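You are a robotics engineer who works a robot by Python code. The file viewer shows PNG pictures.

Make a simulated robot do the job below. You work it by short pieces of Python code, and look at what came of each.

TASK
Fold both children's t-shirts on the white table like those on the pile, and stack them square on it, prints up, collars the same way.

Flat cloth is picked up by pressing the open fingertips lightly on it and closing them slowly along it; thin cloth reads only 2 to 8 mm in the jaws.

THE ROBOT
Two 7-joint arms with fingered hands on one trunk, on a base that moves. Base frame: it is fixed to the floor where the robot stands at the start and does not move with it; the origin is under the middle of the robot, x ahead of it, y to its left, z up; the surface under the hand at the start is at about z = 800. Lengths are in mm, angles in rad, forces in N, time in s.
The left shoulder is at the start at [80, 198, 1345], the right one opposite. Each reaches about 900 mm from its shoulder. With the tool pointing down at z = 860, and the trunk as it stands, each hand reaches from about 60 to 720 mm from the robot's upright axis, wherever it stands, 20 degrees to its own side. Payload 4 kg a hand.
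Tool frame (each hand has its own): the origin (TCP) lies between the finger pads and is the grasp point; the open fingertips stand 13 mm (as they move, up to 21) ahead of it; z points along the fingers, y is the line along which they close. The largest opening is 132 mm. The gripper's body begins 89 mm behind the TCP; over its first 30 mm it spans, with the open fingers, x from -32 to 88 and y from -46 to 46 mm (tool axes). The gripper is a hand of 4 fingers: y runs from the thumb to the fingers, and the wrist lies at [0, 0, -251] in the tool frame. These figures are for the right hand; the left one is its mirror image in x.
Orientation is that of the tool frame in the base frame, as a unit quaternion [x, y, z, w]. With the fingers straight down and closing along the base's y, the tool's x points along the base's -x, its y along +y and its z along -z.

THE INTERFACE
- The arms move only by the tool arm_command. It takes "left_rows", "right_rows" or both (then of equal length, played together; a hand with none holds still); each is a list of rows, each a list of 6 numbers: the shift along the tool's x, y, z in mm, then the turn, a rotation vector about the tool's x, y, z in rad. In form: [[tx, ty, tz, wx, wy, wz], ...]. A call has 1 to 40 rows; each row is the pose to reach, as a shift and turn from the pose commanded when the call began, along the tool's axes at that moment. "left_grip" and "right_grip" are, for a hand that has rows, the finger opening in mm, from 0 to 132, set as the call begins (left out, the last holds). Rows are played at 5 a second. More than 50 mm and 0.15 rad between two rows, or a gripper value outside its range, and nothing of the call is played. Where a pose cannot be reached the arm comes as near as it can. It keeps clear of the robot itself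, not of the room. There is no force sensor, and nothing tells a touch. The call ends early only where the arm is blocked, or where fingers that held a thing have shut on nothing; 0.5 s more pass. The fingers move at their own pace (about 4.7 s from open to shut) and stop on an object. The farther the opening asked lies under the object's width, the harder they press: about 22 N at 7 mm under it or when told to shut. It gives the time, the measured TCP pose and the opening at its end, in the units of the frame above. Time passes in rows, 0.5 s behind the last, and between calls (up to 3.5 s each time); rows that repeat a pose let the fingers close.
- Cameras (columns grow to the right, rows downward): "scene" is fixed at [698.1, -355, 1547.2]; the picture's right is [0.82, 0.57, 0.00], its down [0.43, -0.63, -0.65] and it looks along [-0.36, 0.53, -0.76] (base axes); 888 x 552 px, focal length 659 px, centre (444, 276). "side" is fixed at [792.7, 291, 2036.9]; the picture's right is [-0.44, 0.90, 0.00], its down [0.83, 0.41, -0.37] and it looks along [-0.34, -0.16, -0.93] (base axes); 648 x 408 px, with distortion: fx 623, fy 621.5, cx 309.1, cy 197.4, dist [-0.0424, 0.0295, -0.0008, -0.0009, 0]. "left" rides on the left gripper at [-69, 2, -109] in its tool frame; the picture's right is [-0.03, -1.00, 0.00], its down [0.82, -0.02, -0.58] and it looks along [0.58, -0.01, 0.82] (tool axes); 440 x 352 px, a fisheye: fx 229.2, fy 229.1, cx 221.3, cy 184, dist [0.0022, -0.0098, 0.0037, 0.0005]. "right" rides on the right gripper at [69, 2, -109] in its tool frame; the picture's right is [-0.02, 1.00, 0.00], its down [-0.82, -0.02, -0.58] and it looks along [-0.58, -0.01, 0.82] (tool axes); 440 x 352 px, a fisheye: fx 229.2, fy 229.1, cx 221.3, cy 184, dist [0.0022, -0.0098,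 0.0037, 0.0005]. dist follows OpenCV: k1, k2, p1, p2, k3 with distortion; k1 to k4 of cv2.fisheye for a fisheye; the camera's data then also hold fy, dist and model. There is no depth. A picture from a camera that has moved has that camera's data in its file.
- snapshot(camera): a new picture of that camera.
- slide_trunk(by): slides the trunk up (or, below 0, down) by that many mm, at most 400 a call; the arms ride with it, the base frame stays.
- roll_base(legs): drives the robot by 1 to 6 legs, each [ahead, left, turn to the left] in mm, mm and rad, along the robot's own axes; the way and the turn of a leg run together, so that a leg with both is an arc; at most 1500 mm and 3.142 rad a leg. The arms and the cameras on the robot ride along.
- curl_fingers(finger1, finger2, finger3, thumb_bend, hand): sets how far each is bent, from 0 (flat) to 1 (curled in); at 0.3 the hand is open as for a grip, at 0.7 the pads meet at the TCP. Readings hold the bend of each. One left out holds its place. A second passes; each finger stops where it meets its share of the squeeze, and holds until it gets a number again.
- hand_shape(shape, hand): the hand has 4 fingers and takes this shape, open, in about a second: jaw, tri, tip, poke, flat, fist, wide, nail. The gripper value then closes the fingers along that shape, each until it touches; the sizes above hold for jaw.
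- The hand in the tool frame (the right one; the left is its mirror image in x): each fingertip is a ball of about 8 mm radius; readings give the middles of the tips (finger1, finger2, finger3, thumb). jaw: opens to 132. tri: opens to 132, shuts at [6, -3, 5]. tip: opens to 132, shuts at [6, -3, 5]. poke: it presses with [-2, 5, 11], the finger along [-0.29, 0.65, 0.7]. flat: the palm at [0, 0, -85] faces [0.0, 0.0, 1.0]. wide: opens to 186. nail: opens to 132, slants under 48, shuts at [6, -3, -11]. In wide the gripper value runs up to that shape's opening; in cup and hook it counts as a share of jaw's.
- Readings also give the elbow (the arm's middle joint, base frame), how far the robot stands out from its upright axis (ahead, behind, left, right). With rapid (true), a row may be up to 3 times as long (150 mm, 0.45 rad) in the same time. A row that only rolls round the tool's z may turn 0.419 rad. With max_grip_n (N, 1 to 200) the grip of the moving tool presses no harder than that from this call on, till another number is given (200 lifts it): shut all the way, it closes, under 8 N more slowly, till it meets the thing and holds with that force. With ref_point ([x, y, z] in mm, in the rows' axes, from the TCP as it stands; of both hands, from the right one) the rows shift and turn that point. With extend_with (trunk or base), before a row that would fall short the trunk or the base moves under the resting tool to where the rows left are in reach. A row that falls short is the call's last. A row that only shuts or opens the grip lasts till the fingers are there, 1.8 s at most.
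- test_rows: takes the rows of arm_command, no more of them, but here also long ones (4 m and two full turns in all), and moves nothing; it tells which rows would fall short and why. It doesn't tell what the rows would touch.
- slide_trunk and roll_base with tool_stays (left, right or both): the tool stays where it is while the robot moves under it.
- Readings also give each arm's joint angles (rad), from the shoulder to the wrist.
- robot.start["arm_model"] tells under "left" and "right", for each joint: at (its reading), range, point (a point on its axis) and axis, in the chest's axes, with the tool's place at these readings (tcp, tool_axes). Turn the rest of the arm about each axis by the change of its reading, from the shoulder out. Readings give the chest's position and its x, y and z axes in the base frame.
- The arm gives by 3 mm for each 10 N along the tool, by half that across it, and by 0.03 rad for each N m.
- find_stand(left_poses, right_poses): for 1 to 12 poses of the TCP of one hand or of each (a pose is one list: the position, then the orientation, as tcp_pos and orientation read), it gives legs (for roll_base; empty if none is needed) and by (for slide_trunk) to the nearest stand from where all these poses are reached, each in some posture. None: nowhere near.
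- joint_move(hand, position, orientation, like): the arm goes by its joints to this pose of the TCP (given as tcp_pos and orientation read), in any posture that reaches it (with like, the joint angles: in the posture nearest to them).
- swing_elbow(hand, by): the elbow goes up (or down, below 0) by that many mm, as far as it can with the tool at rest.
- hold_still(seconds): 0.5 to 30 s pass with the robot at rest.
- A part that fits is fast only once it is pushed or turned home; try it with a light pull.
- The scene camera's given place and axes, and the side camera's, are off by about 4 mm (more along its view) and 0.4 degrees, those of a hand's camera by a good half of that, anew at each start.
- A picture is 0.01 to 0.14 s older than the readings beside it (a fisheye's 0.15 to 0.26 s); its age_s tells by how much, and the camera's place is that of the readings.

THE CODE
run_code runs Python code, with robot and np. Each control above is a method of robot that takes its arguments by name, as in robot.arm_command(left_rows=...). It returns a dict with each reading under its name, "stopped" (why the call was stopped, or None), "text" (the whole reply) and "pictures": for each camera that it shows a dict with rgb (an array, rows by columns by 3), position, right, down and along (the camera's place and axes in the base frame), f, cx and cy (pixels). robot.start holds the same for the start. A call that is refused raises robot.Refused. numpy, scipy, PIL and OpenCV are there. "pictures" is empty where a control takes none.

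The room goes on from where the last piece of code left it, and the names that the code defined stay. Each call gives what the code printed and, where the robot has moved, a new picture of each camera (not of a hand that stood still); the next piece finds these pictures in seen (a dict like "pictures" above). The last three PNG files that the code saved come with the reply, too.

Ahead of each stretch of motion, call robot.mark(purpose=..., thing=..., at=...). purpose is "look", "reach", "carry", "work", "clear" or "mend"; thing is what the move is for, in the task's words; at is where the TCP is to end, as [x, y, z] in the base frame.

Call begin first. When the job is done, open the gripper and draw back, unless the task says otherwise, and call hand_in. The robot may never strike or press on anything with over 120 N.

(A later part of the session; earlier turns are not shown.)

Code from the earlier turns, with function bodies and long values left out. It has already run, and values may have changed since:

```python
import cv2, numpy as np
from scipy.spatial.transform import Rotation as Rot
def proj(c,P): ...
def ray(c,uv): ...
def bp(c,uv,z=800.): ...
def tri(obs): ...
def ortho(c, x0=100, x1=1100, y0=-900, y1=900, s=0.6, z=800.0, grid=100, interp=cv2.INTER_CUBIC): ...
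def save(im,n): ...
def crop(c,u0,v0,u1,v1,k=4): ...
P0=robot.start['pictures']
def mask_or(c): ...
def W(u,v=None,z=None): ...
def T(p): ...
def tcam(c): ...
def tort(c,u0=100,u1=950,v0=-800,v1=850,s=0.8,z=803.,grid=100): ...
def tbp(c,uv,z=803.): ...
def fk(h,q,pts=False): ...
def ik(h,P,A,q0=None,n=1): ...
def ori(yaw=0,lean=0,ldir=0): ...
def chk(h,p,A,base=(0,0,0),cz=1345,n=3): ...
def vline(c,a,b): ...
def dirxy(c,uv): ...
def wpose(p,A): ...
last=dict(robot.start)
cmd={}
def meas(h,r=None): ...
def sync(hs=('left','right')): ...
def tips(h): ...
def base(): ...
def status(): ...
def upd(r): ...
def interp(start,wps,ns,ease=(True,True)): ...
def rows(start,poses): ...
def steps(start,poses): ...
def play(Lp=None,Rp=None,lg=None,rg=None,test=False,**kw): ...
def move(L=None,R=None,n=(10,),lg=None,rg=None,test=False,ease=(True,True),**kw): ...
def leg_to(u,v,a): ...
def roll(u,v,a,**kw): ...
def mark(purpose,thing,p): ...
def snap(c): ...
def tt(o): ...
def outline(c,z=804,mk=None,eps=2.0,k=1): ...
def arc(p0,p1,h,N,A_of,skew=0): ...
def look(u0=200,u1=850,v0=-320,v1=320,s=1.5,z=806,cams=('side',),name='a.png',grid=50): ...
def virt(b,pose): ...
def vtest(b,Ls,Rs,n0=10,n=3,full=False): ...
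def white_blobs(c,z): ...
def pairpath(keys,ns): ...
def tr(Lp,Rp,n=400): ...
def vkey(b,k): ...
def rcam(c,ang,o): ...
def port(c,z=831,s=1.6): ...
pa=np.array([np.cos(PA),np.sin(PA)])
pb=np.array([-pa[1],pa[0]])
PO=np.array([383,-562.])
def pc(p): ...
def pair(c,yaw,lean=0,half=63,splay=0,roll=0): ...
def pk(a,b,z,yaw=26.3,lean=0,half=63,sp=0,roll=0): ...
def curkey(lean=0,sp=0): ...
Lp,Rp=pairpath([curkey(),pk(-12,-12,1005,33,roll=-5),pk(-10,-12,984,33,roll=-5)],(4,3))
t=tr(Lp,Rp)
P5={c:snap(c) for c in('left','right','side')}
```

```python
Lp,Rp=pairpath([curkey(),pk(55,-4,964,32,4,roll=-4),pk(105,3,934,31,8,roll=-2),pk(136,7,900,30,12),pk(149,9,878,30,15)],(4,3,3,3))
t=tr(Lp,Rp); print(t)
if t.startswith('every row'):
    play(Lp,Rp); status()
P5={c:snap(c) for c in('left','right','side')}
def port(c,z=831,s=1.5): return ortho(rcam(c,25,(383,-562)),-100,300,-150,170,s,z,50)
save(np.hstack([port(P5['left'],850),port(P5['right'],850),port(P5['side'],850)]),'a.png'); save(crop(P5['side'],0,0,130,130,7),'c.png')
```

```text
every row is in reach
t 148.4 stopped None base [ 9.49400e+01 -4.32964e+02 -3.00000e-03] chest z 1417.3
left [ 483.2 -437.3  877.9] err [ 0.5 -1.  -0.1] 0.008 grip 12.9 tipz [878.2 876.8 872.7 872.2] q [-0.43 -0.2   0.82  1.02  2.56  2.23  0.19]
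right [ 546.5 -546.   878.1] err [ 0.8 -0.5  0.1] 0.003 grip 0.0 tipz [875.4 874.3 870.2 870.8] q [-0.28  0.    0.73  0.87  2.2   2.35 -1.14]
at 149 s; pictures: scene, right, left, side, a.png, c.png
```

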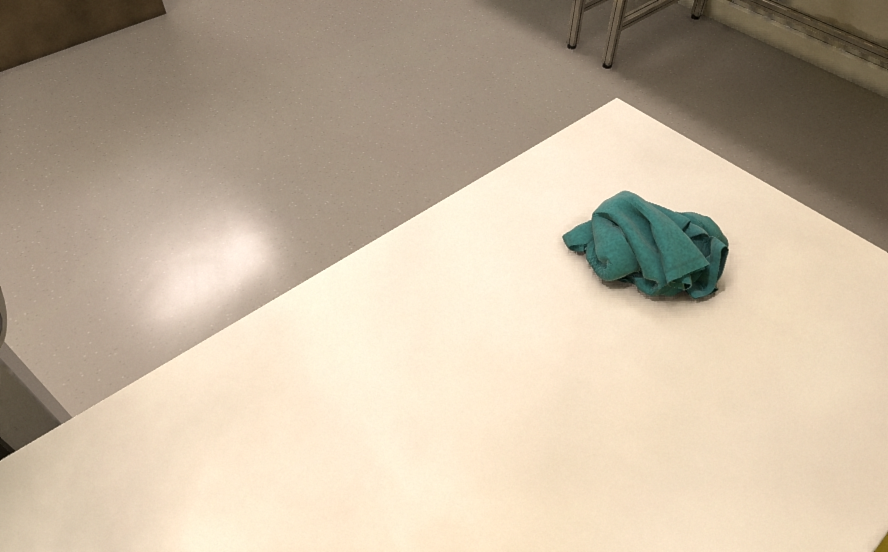

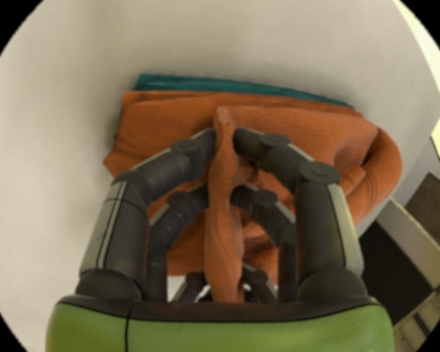

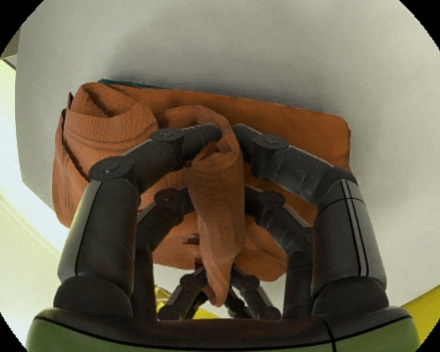

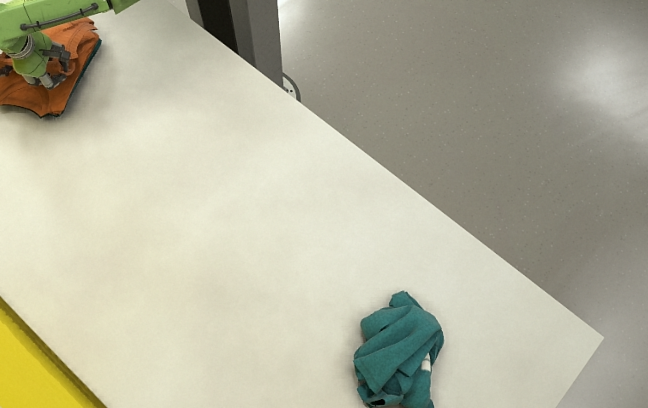

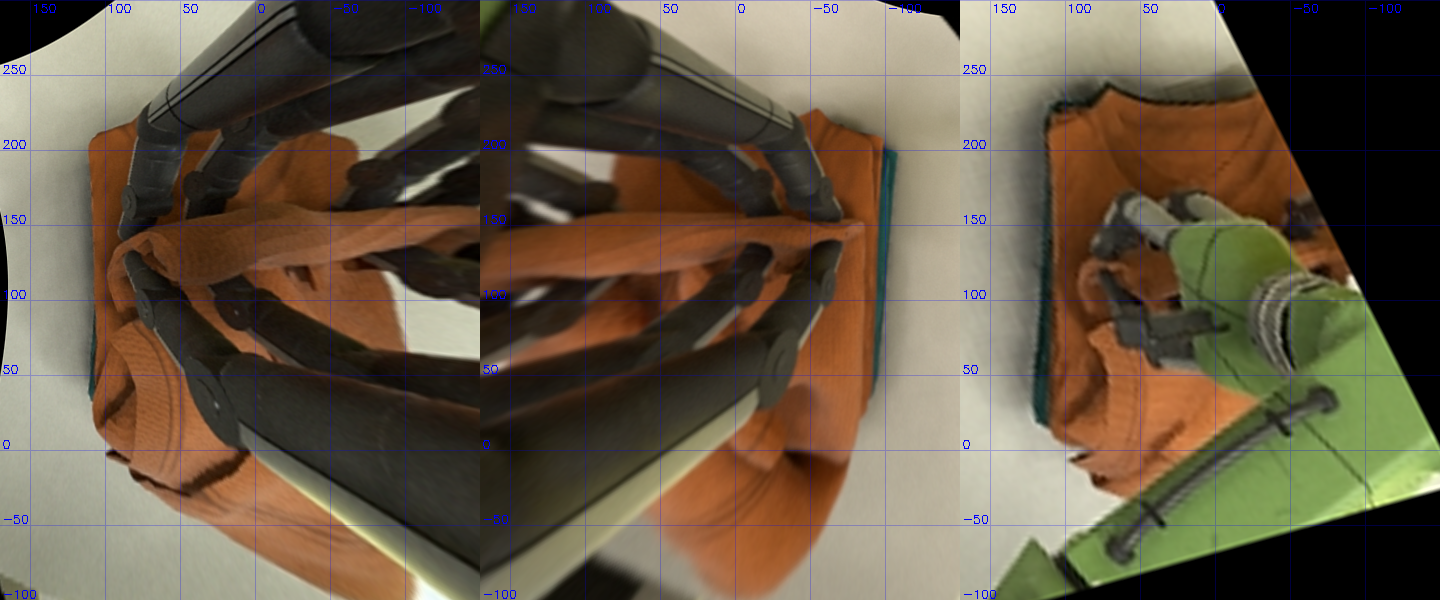

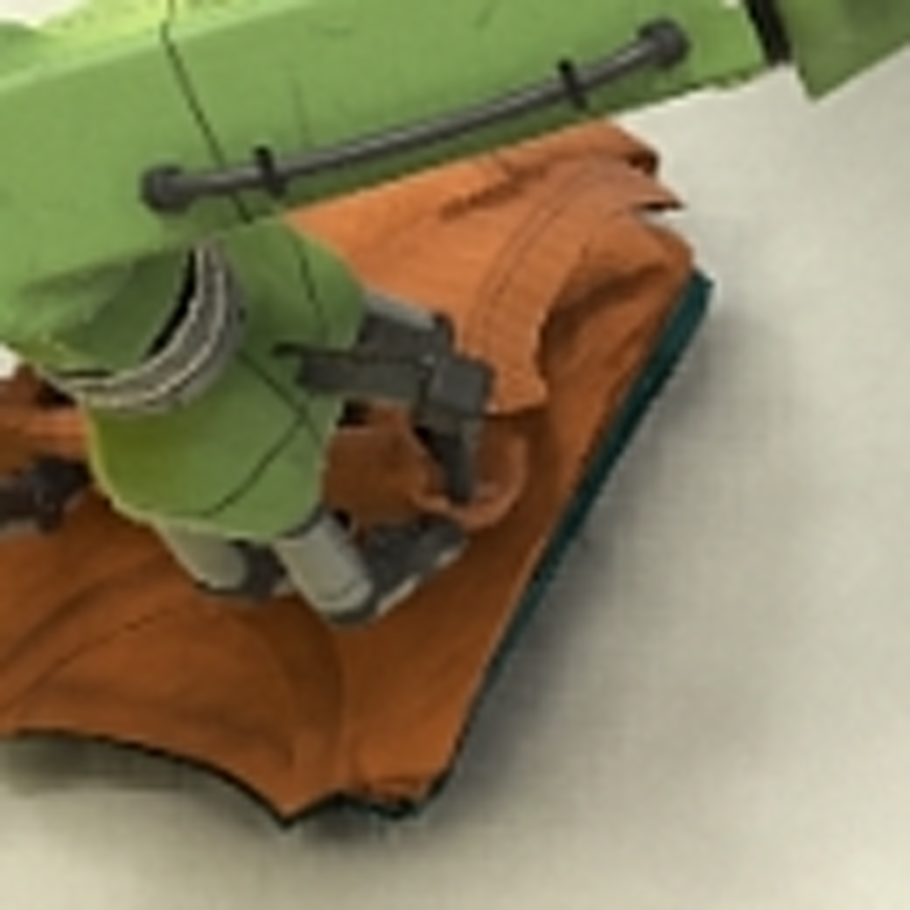

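```python
for zt,ln,a in[(1290,-55,90),(1290,-70,120),(1290,-45,90)]:
    Lp,Rp=pairpath([curkey(15),pk(110,5,960,28,3),pk(70,15,1110,20,ln*0.45),(470,-450,zt,0,ln,63,0,0)],(5,7,10))
    print(zt,ln,np.round(steps(cmd['left'],Lp),2),np.round(steps(cmd['right'],Rp),2),tr(Lp,Rp))
```

```text
1290 -55 [25.82  0.08] [24.51  0.08] every row is in reach
1290 -70 [25.82  0.1 ] [24.51  0.1 ] every row is in reach
1290 -45 [25.82  0.07] [24.51  0.07] every row is in reach
at 150 s; pictures: scene, side
```

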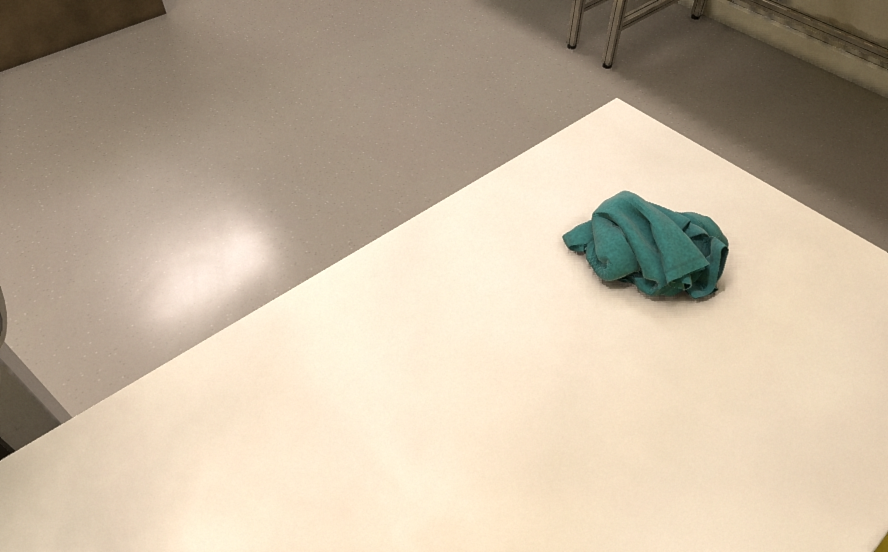

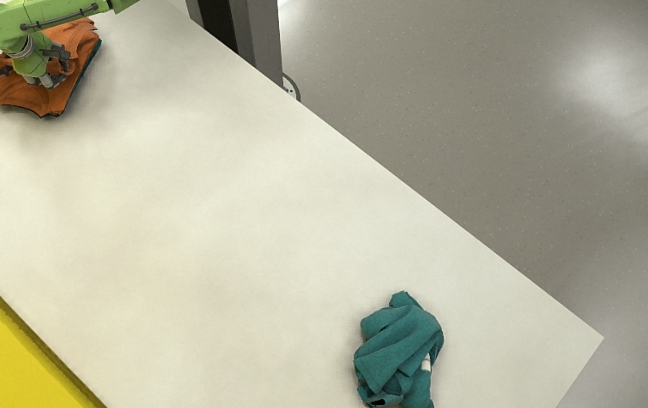

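```python
Lp,Rp=pairpath([curkey(15),pk(110,5,960,28,3),pk(70,12,1110,22,-20),(460,-475,1295,0,-45,63,0,0)],(5,7,11))
t=tr(Lp,Rp); print(t)
if t.startswith('every row'):
    mark('mend','orange t-shirt, back to the free table',(460,-475,1295)); play(Lp,Rp); status()
save(np.hstack([port(snap('side'),831),port(P0['side'],831)]),'a.png')
```

```text
left hand would fall short: row 14, 15, 16, 17, 18 (row 14: joint 3, 6 at its end (1 is at the shoulder); short by 9.0 mm and 0.017 rad
at 150 s; pictures: scene, side, a.png
```

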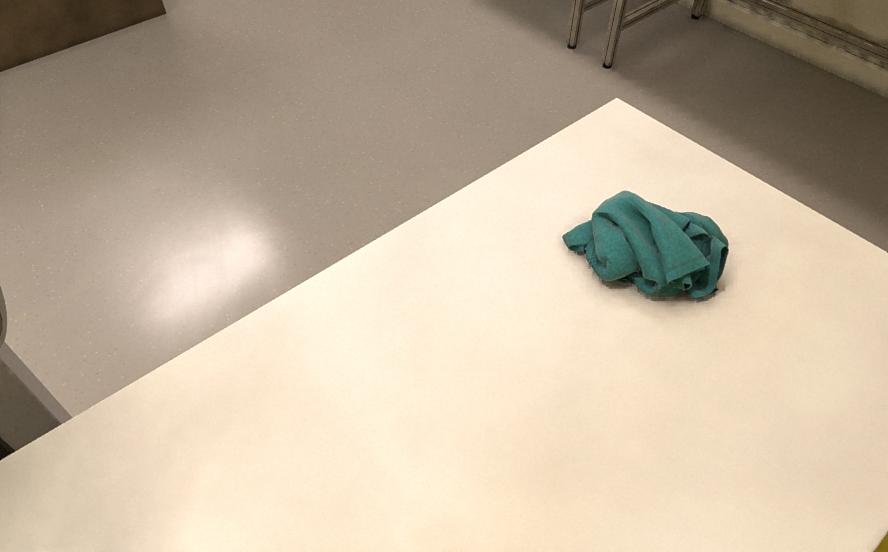

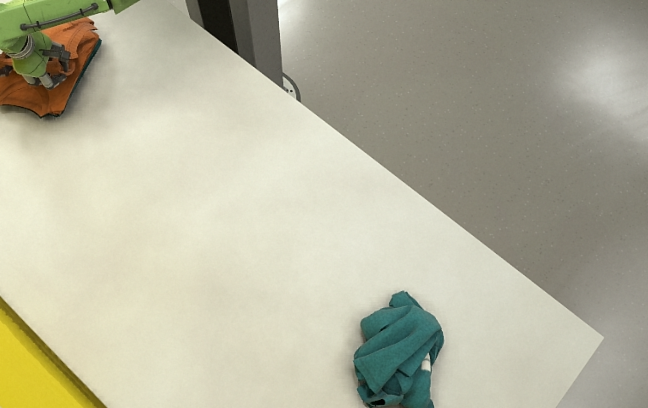

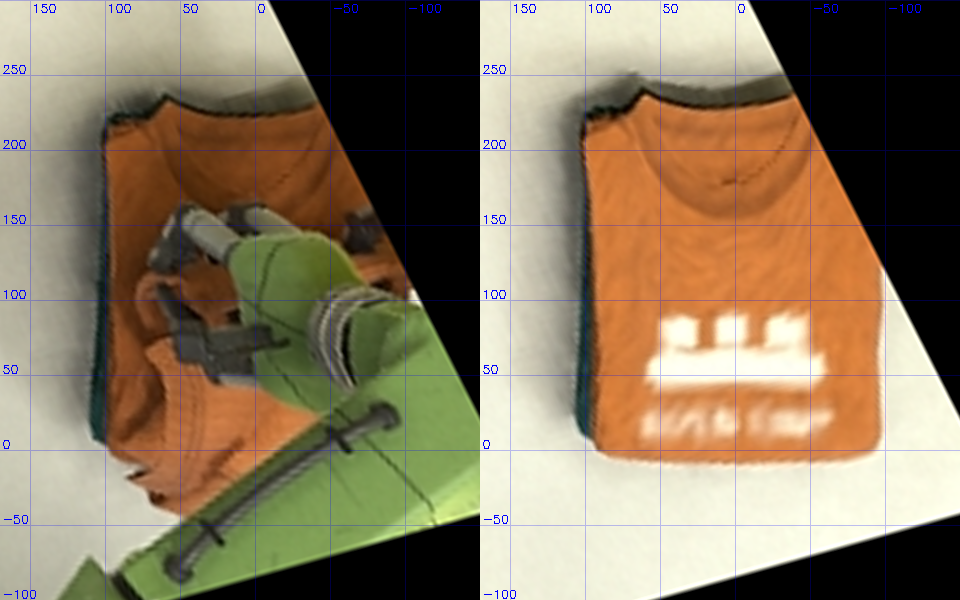

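```python
Lp,Rp=pairpath([curkey(15),pk(110,5,960,28,0),pk(75,15,1110,20,-27),(470,-460,1295,0,-52,63,0,0)],(5,7,11))
t=tr(Lp,Rp); print(t)
if t.startswith('every row'):
    mark('mend','orange t-shirt, back to the free table',(470,-460,1295)); play(Lp,Rp); status()
```

```text
every row is in reach
t 155.4 stopped None base [ 9.49400e+01 -4.32964e+02 -3.00000e-03] chest z 1414.4
left [ 469.8 -398.4 1294.6] err [-0.2 -1.4 -0.4] 0.005 grip 11.6 tipz [1288.5 1285.7 1302.5 1300.5] q [-1.02 -0.97  1.64  1.91  1.45  2.39 -0.4 ]
right [ 469.8 -523.4 1295.4] err [-0.2 -0.4  0.4] 0.004 grip 0.0 tipz [1282.5 1285.5 1299.1 1296.3] q [-0.83 -0.94  1.5   2.14  1.55  2.44 -0.59]
at 155 s; pictures: scene, right, left, side
```

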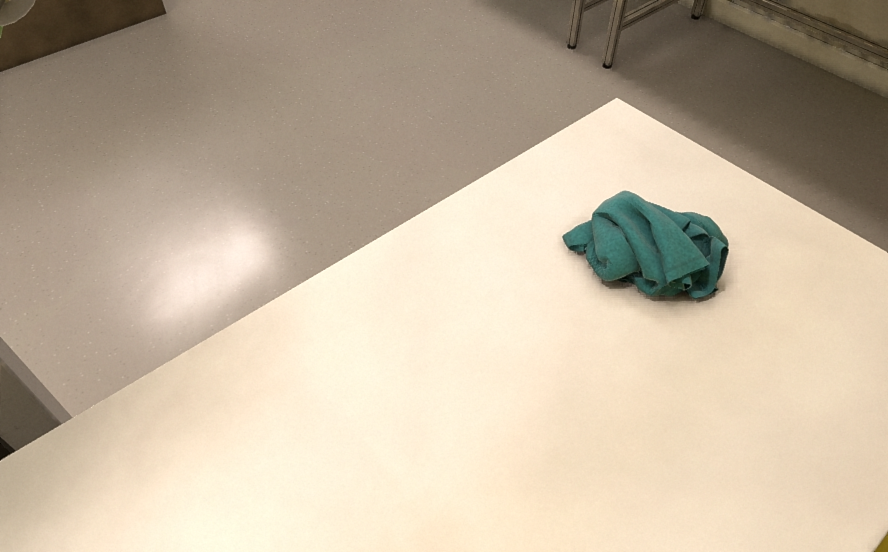

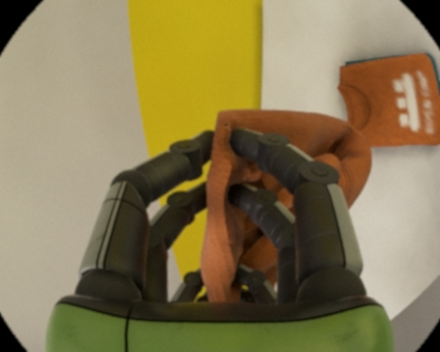

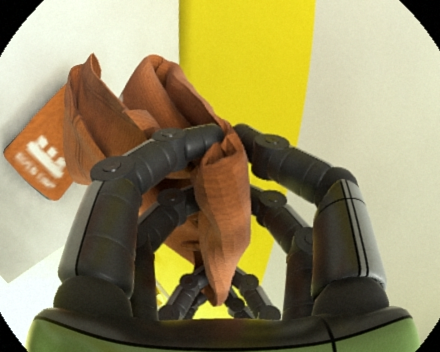

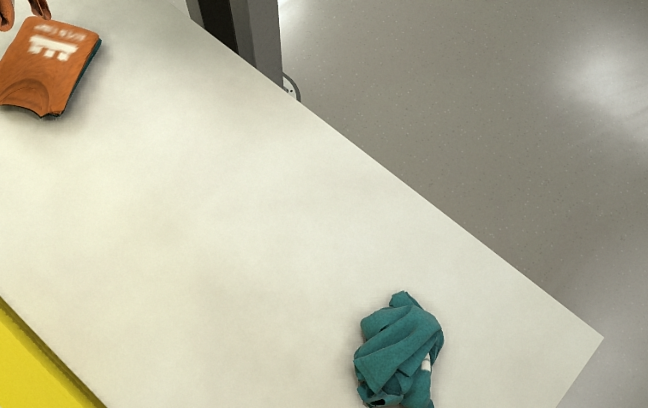

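```python
roll(100,80,0); status()
```

```text
t 160.8 stopped None base [9.6005e+01 8.1949e+01 5.0000e-03] chest z 1414.4
left [ 474.   115.7 1294.9] err [0. 0. 0.] 0.0 grip 11.6 tipz [1288.8 1286.  1302.8 1300.8] q [-1.02 -0.97  1.64  1.91  1.45  2.39 -0.4 ]
right [ 475.    -9.3 1295. ] err [0. 0. 0.] 0.0 grip 0.0 tipz [1282.1 1285.  1298.7 1296. ] q [-0.83 -0.94  1.49  2.14  1.55  2.44 -0.59]
at 161 s; pictures: scene, right, left, side
```

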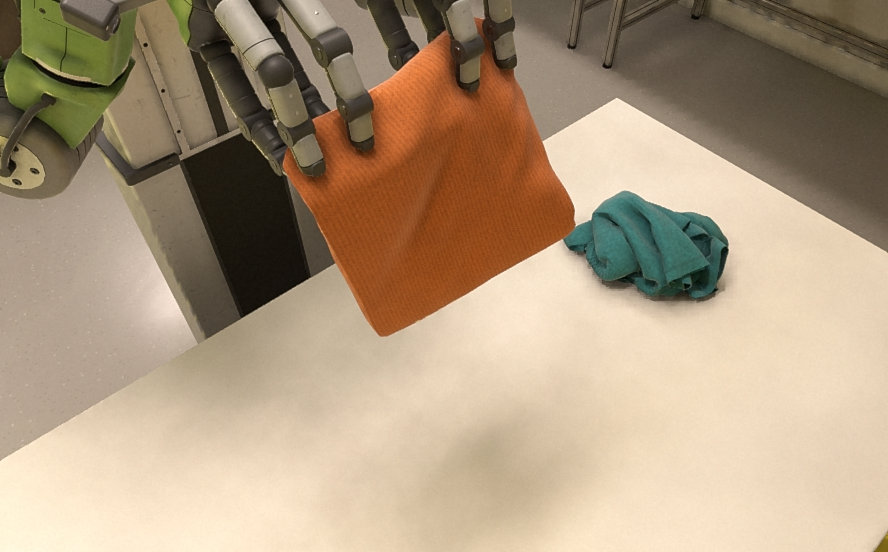

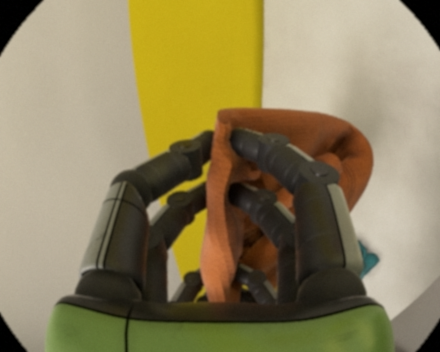

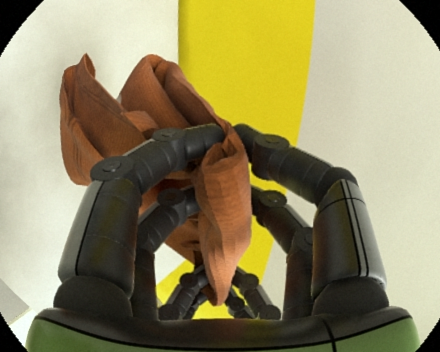

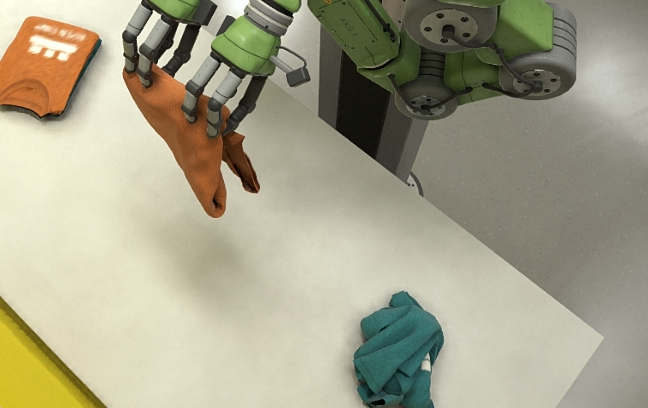

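```python
k0=curkey(-52); print(np.round(k0,1))
ks=[k0,(450,53,1080,0,-25,63,0,0),(445,53,965,0,-5,63,0,0),(510,53,935,0,0,63,0,0),(570,53,890,0,0,63,0,0),(603,53,843,0,0,63,0,0)]
Lp,Rp=pairpath(ks,(8,5,3,3,4))
t=tr(Lp,Rp); print(t,steps(cmd['left'],Lp))
L2,R2=pairpath(ks+[(650,53,843,0,0,63,0,0),(720,53,870,0,-10,63,0,0)],(8,5,3,3,4,3,3)); print(tr(L2,R2))
if t.startswith('every row'):
    mark('mend','orange t-shirt',(603,53,843)); play(Lp,Rp); status()
```

```text
[ 4.745e+02  5.320e+01  1.295e+03  5.000e-01 -5.200e+01  6.250e+01
  0.000e+00 -0.000e+00]
every row is in reach (np.float64(33.125952242039936), 0.07900828128648871)
every row is in reach
t 168.6 stopped None base [9.6024e+01 8.2265e+01 5.0000e-03] chest z 1410.5
left [603.8 118.6 843.4] err [0.8 2.6 0.4] 0.006 grip 11.6 tipz [842.  839.3 840.6 840.6] q [-0.36  0.13  0.47  0.98  2.51  1.93 -0.26]
right [602.9  -7.6 843. ] err [-0.1  2.4  0. ] 0.004 grip 0.0 tipz [835.9 836.1 837.1 837. ] q [-0.25  0.07  0.47  1.07  2.5   1.96 -0.39]
at 169 s; pictures: scene, right, left, side
```

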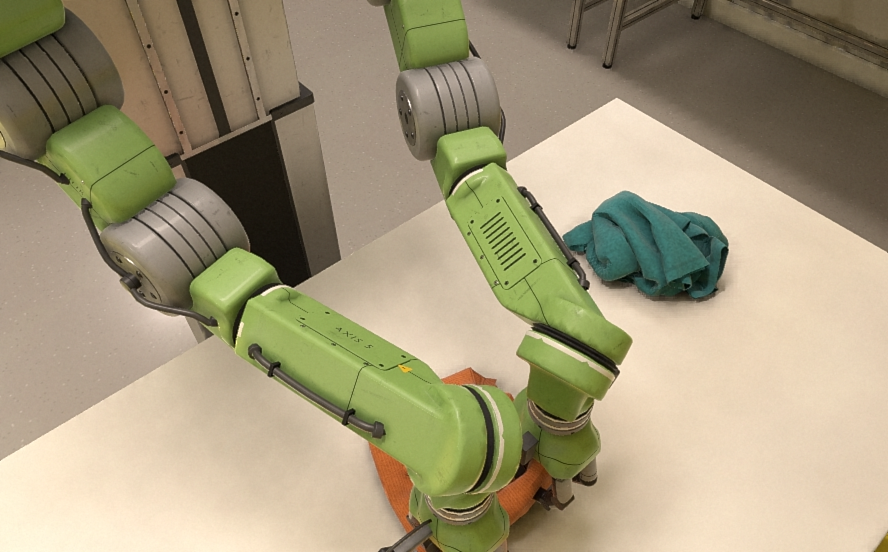

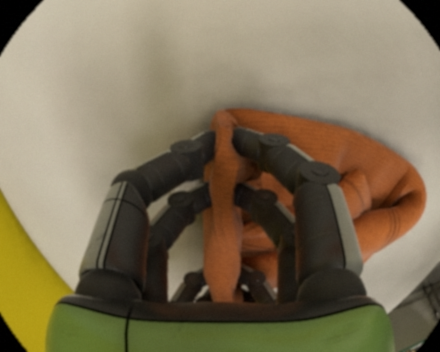

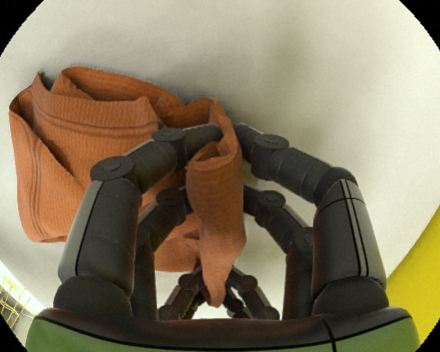

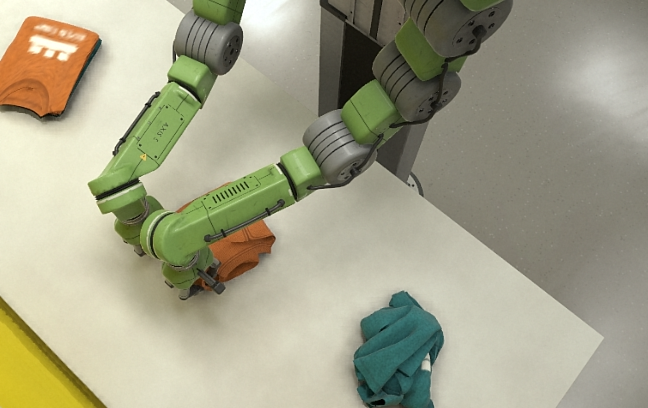

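```python
Lp,Rp=pairpath([curkey(),(632,53,847,0,0,63,0,0)],(12,))
play(Lp,Rp,lg=70,rg=70); status(); print(last['left_fingertips'],last['right_fingertips'])
```

```text
t 173.0 stopped None base [9.6121e+01 8.2291e+01 5.0000e-03] chest z 1410.5
left [632.8 118.9 846.5] err [ 0.8  2.9 -0.5] 0.004 grip 70.3 tipz [841.2 841.5 841.8 840.9] q [-0.34  0.26  0.42  0.88  2.54  1.89 -0.27]
right [632.9  -8.6 846.7] err [ 0.9  1.4 -0.3] 0.003 grip 70.0 tipz [841.3 841.3 840.9 842.7] q [-0.23  0.2   0.42  0.97  2.52  1.93 -0.39]
[[-18.6, 43.3, 5.3], [17.8, 42.3, 5.2], [18.1, -44.4, 4.6], [-19.7, -43.3, 5.4]] [[17.7, 43.3, 5.3], [-18.4, 43.2, 5.3], [-18.0, -42.7, 5.9], [17.8, -43.3, 4.1]]
at 173 s; pictures: scene, right, left, side
```

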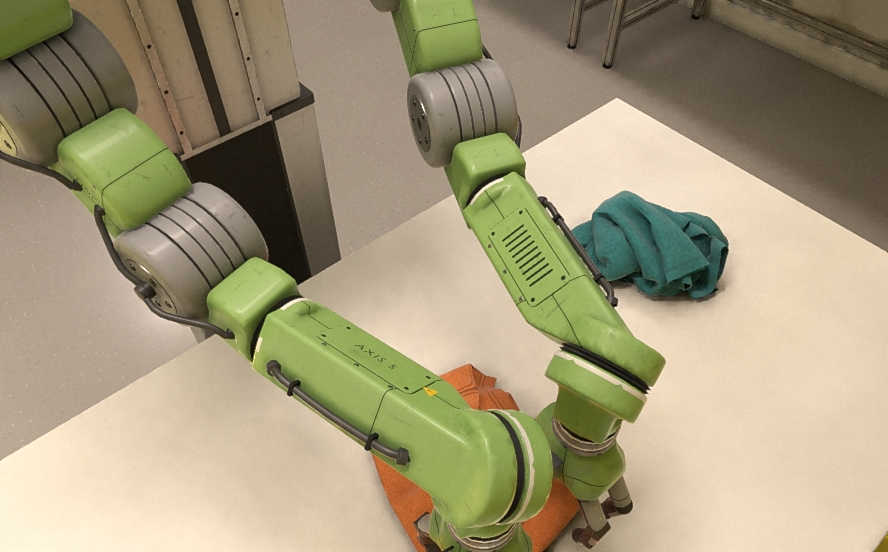

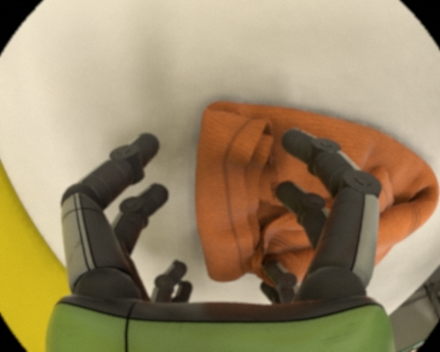

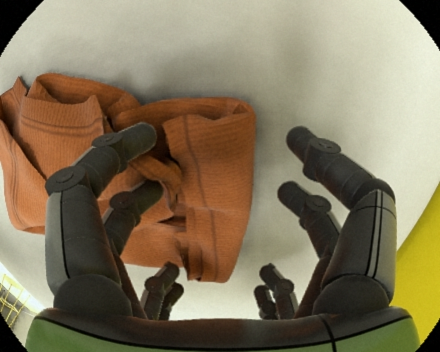

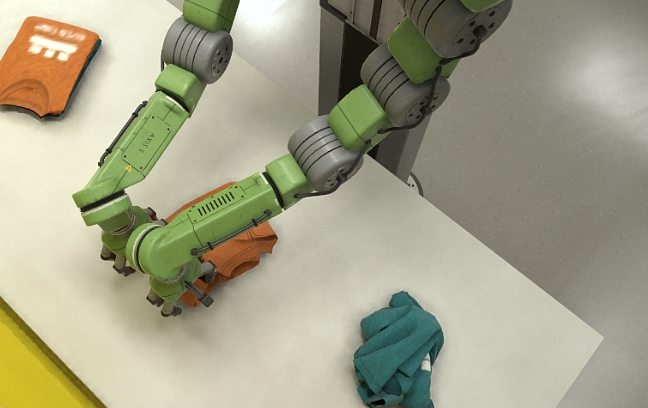

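```python
sync()
P6={c:snap(c) for c in('left','right','side','scene')}
save(np.hstack([tort(P6[c],380,700,-80,200,1.7,818,50) for c in('left','right','side')]),'a.png'); save(crop(P6['left'],0,60,270,290,5),'b.png'); save(crop(P6['right'],180,80,440,300,5),'c.png')
```

```text
at 173 s; pictures: a.png, b.png, c.png
```

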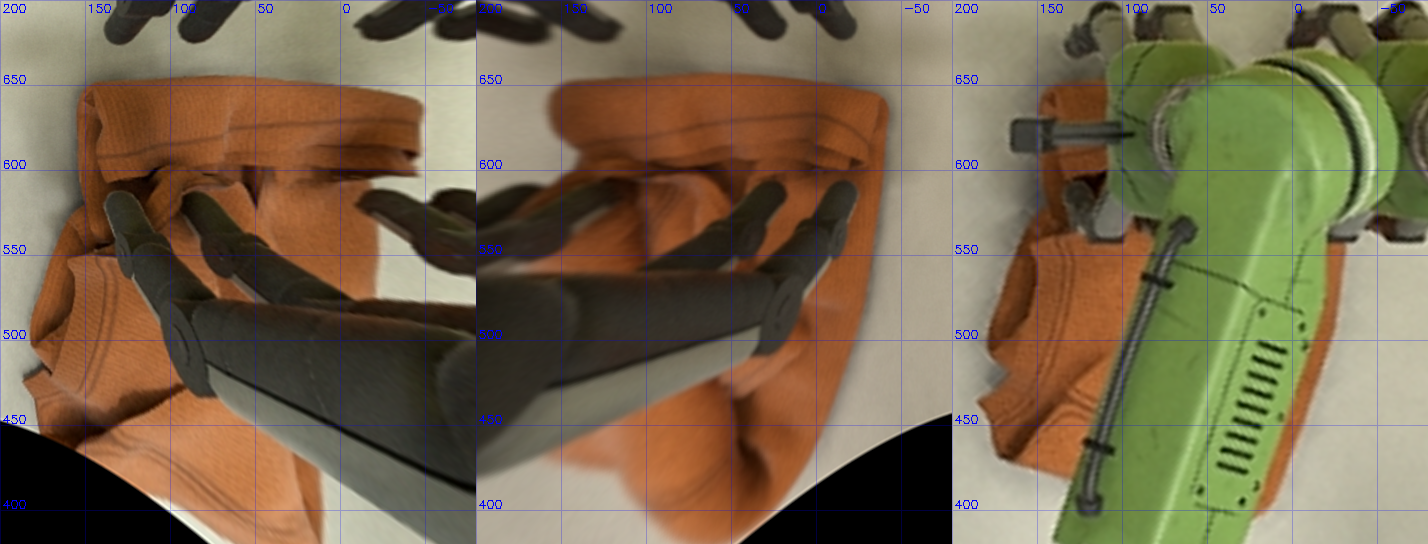

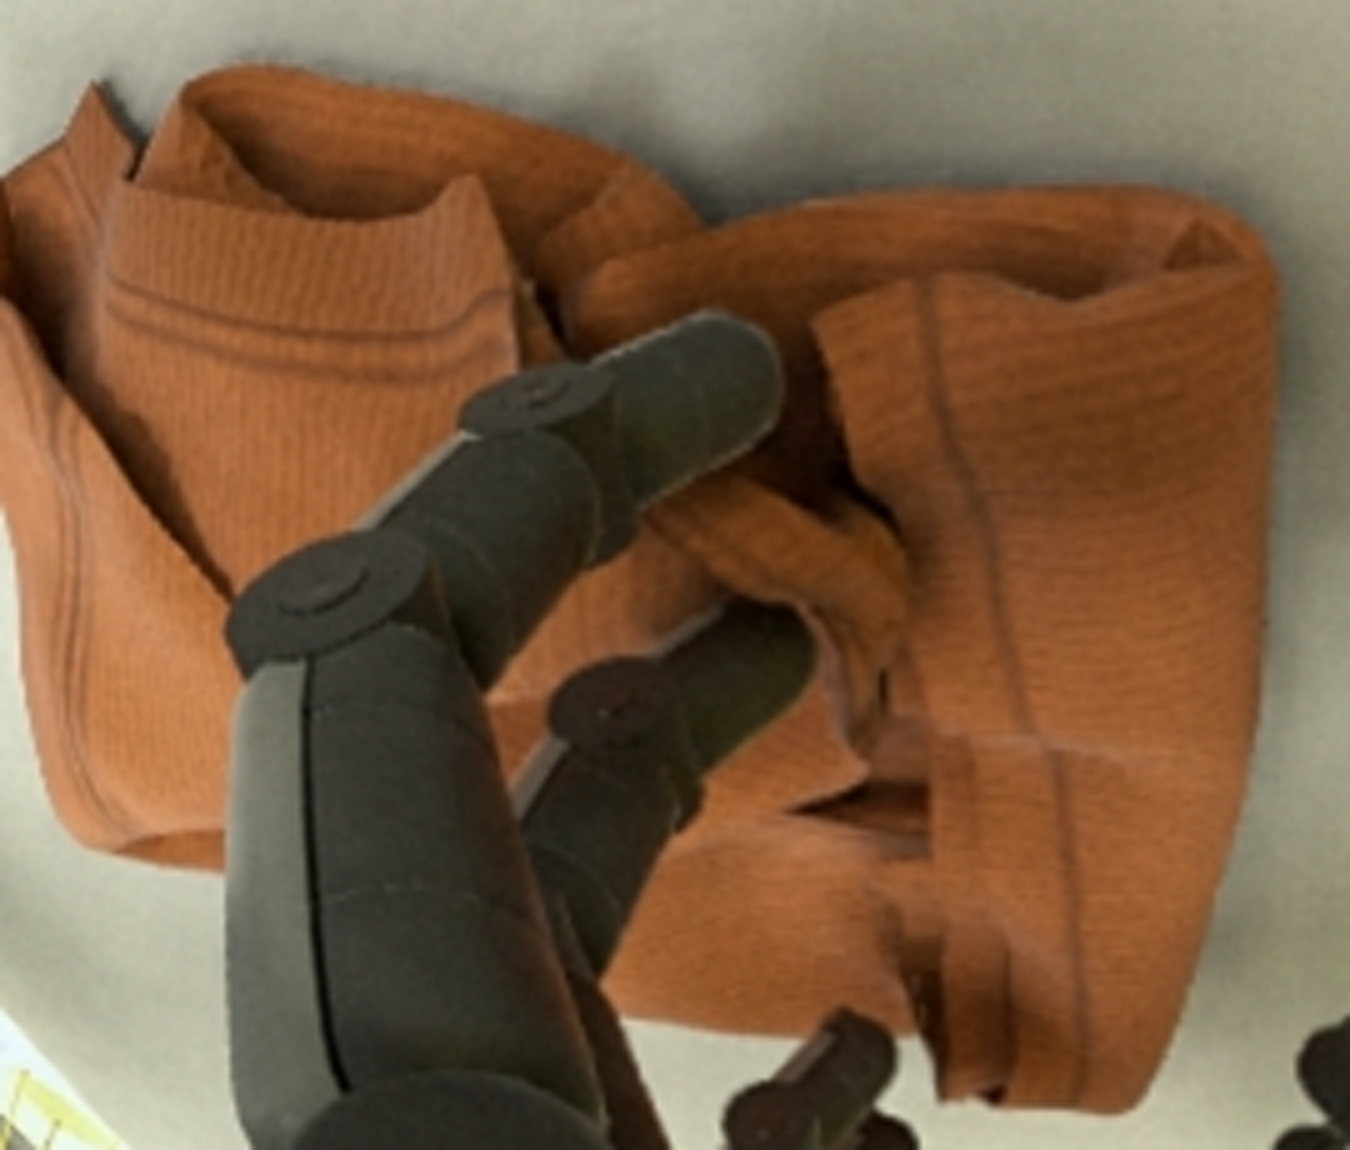

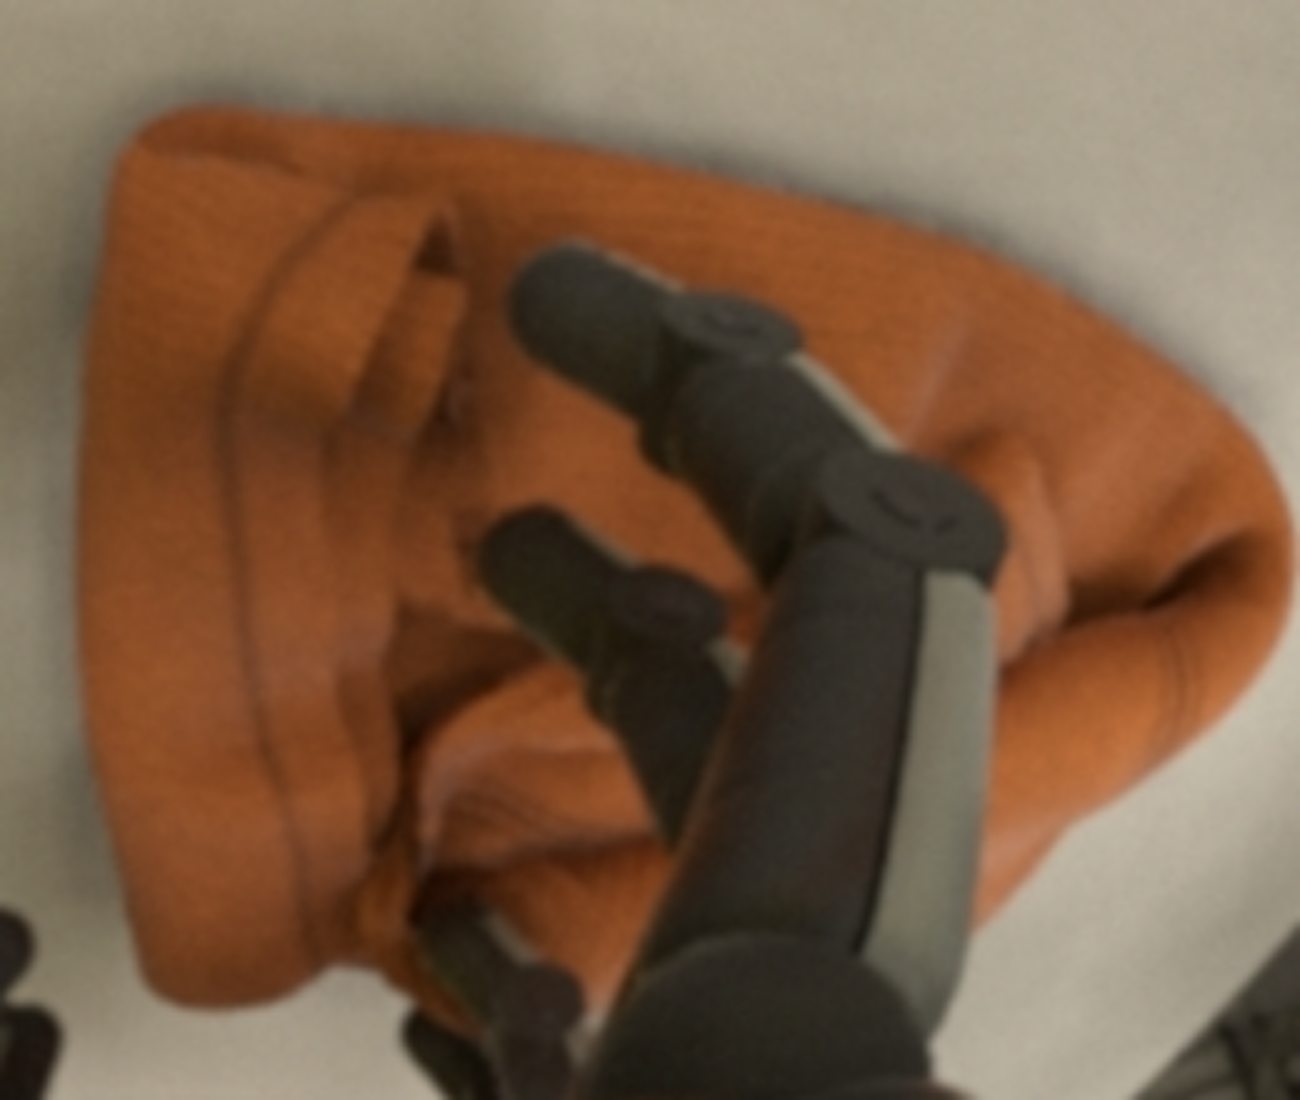

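```python
Lw=[((630,125,890),ori(0)),((520,330,930),ori(-30))]; Rw=[((630,-15,890),ori(0)),((450,-110,920),ori(-40))]
r=move(Lw,Rw,n=(4,10),test=True)
if 'every row is in reach' in r['text']:
    mark('mend','shoulders of orange t-shirt',(450,-110,920)); move(Lw,Rw,n=(4,10),lg=32,rg=32); status()
    look(330,700,-80,230,2.2,820,('side','scene'))
```

```text
left rows 14 max step [33.206  0.076]
right rows 14 max step [29.03   0.102]
every row is in reach
left fingertips at the last pose, as now bent (base frame): [[569.0, 227.0, 926.0], [544.0, 202.0, 926.0], [605.0, 140.0, 926.0], [631.0, 167.0, 926.0]]
right fingertips at the last pose, as now bent (base frame): [[367.0, -197.0, 916.0], [396.0, -177.0, 916.0], [446.0, -247.0, 916.0], [416.0, -268.0, 916.0]]
t 176.3 stopped None base [9.6024e+01 8.2265e+01 5.0000e-03] chest z 1410.5
left [519.2 329.3 930. ] err [-0.8 -0.7  0. ] 0.004 grip 31.7 tipz [924.6 924.9 925.1 925.4] q [ 0.15 -0.48  1.02  1.29  2.29  2.32 -1.53]
right [ 449.9 -109.3  921.6] err [-0.1  0.7  1.6] 0.007 grip 32.7 tipz [916.2 915.9 916.6 916. ] q [-0.03 -0.6   0.78  1.7   2.21  2.42 -0.2 ]
at 176 s; pictures: scene, right, left, side, a.png
```

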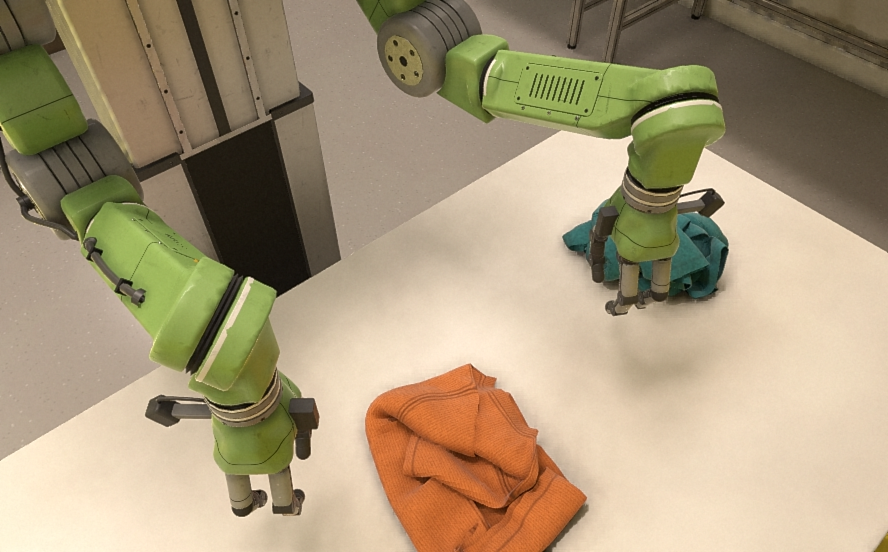

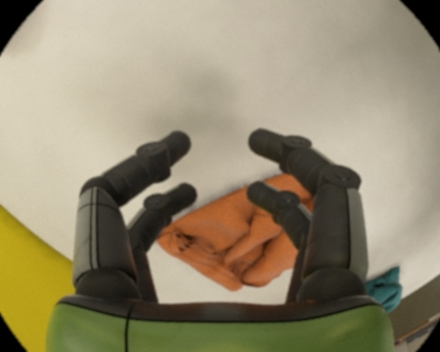

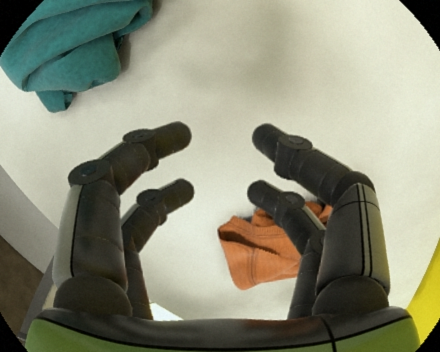

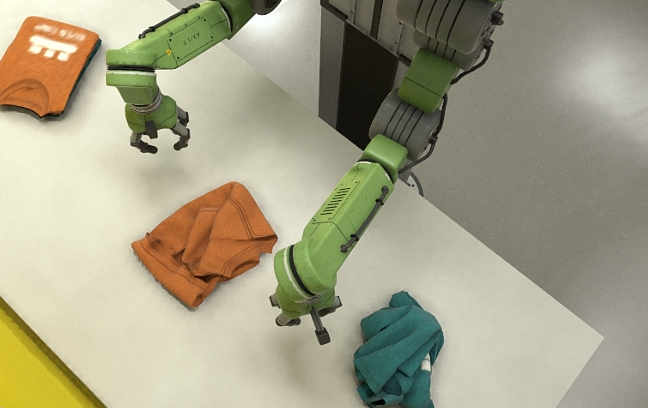

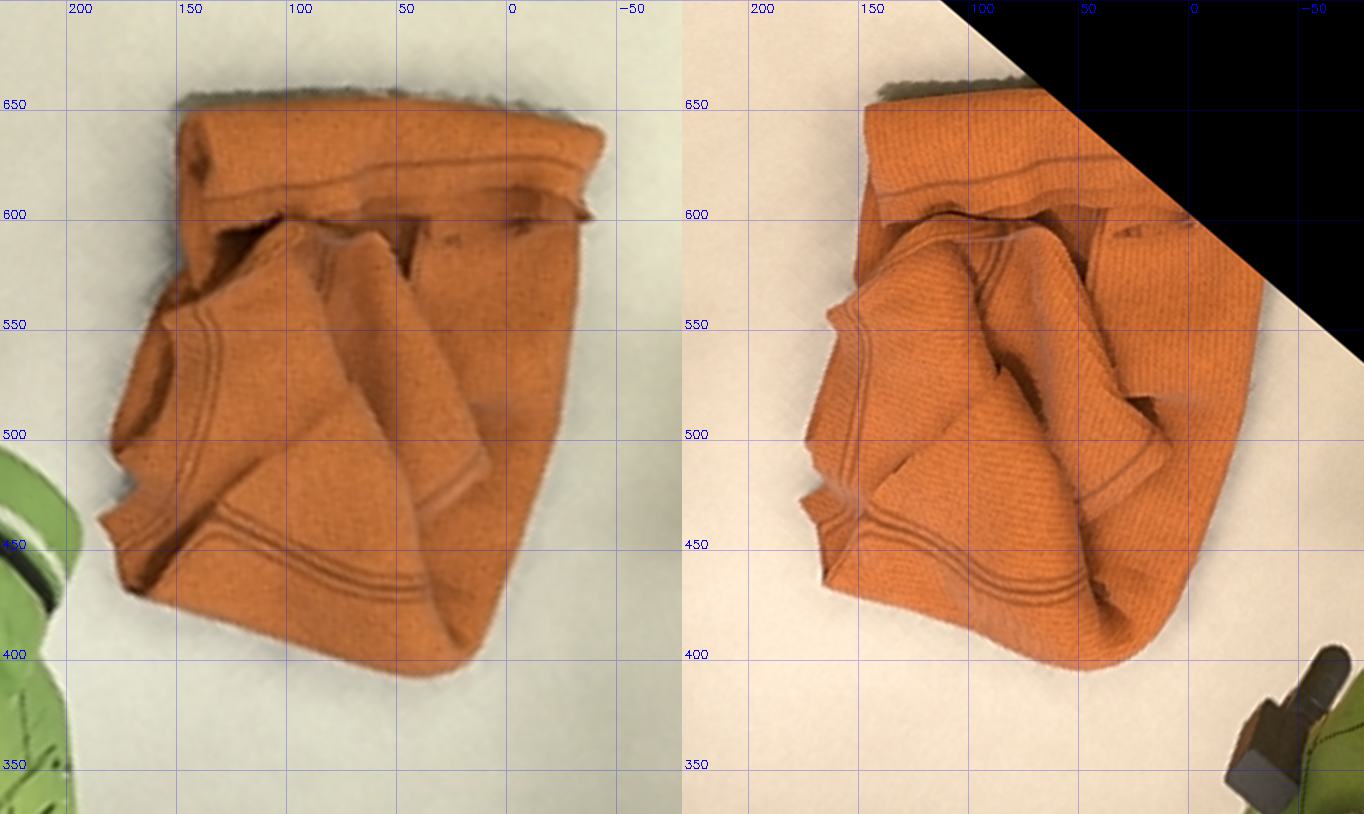

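```python
Rw=[((447,60,885),ori(-85)),((448,136,850),ori(-107))]
r=move(None,Rw,n=(7,5),test=True)
if 'every row is in reach' in r['text']:
    mark('mend','shoulder of orange t-shirt',(448,136,818)); move(None,Rw,n=(7,5)); status(); print(tips('right').round(0))
    save(np.hstack([tort(snap(c),380,560,50,230,3,815,50) for c in('right','side')]),'a.png')
```

```text
right rows 12 max step [30.693  0.139]
every row is in reach
right fingertips at the last pose, as now bent (base frame): [[465.0, 46.0, 845.0], [496.0, 27.0, 845.0], [470.0, -14.0, 846.0], [440.0, 5.0, 846.0]]
t 179.2 stopped None base [9.6024e+01 8.2265e+01 5.0000e-03] chest z 1410.5
left [519.9 330.  930.3] err [-0.1  0.   0.3] 0.005 grip 31.7 tipz [924.9 925.2 925.4 925.7] q [ 0.15 -0.47  1.02  1.29  2.29  2.32 -1.53]
right [447.6 136.8 850.4] err [-0.4  0.8  0.4] 0.004 grip 32.7 tipz [844.8 844.6 845.6 844.9] q [-0.75 -0.05  0.27  1.52  2.39  2.16  1.87]
[[437. 166. 845.]
 [471. 155. 845.]
 [458. 108. 846.]
 [424. 120. 845.]]
at 179 s; pictures: scene, right, side, a.png
```

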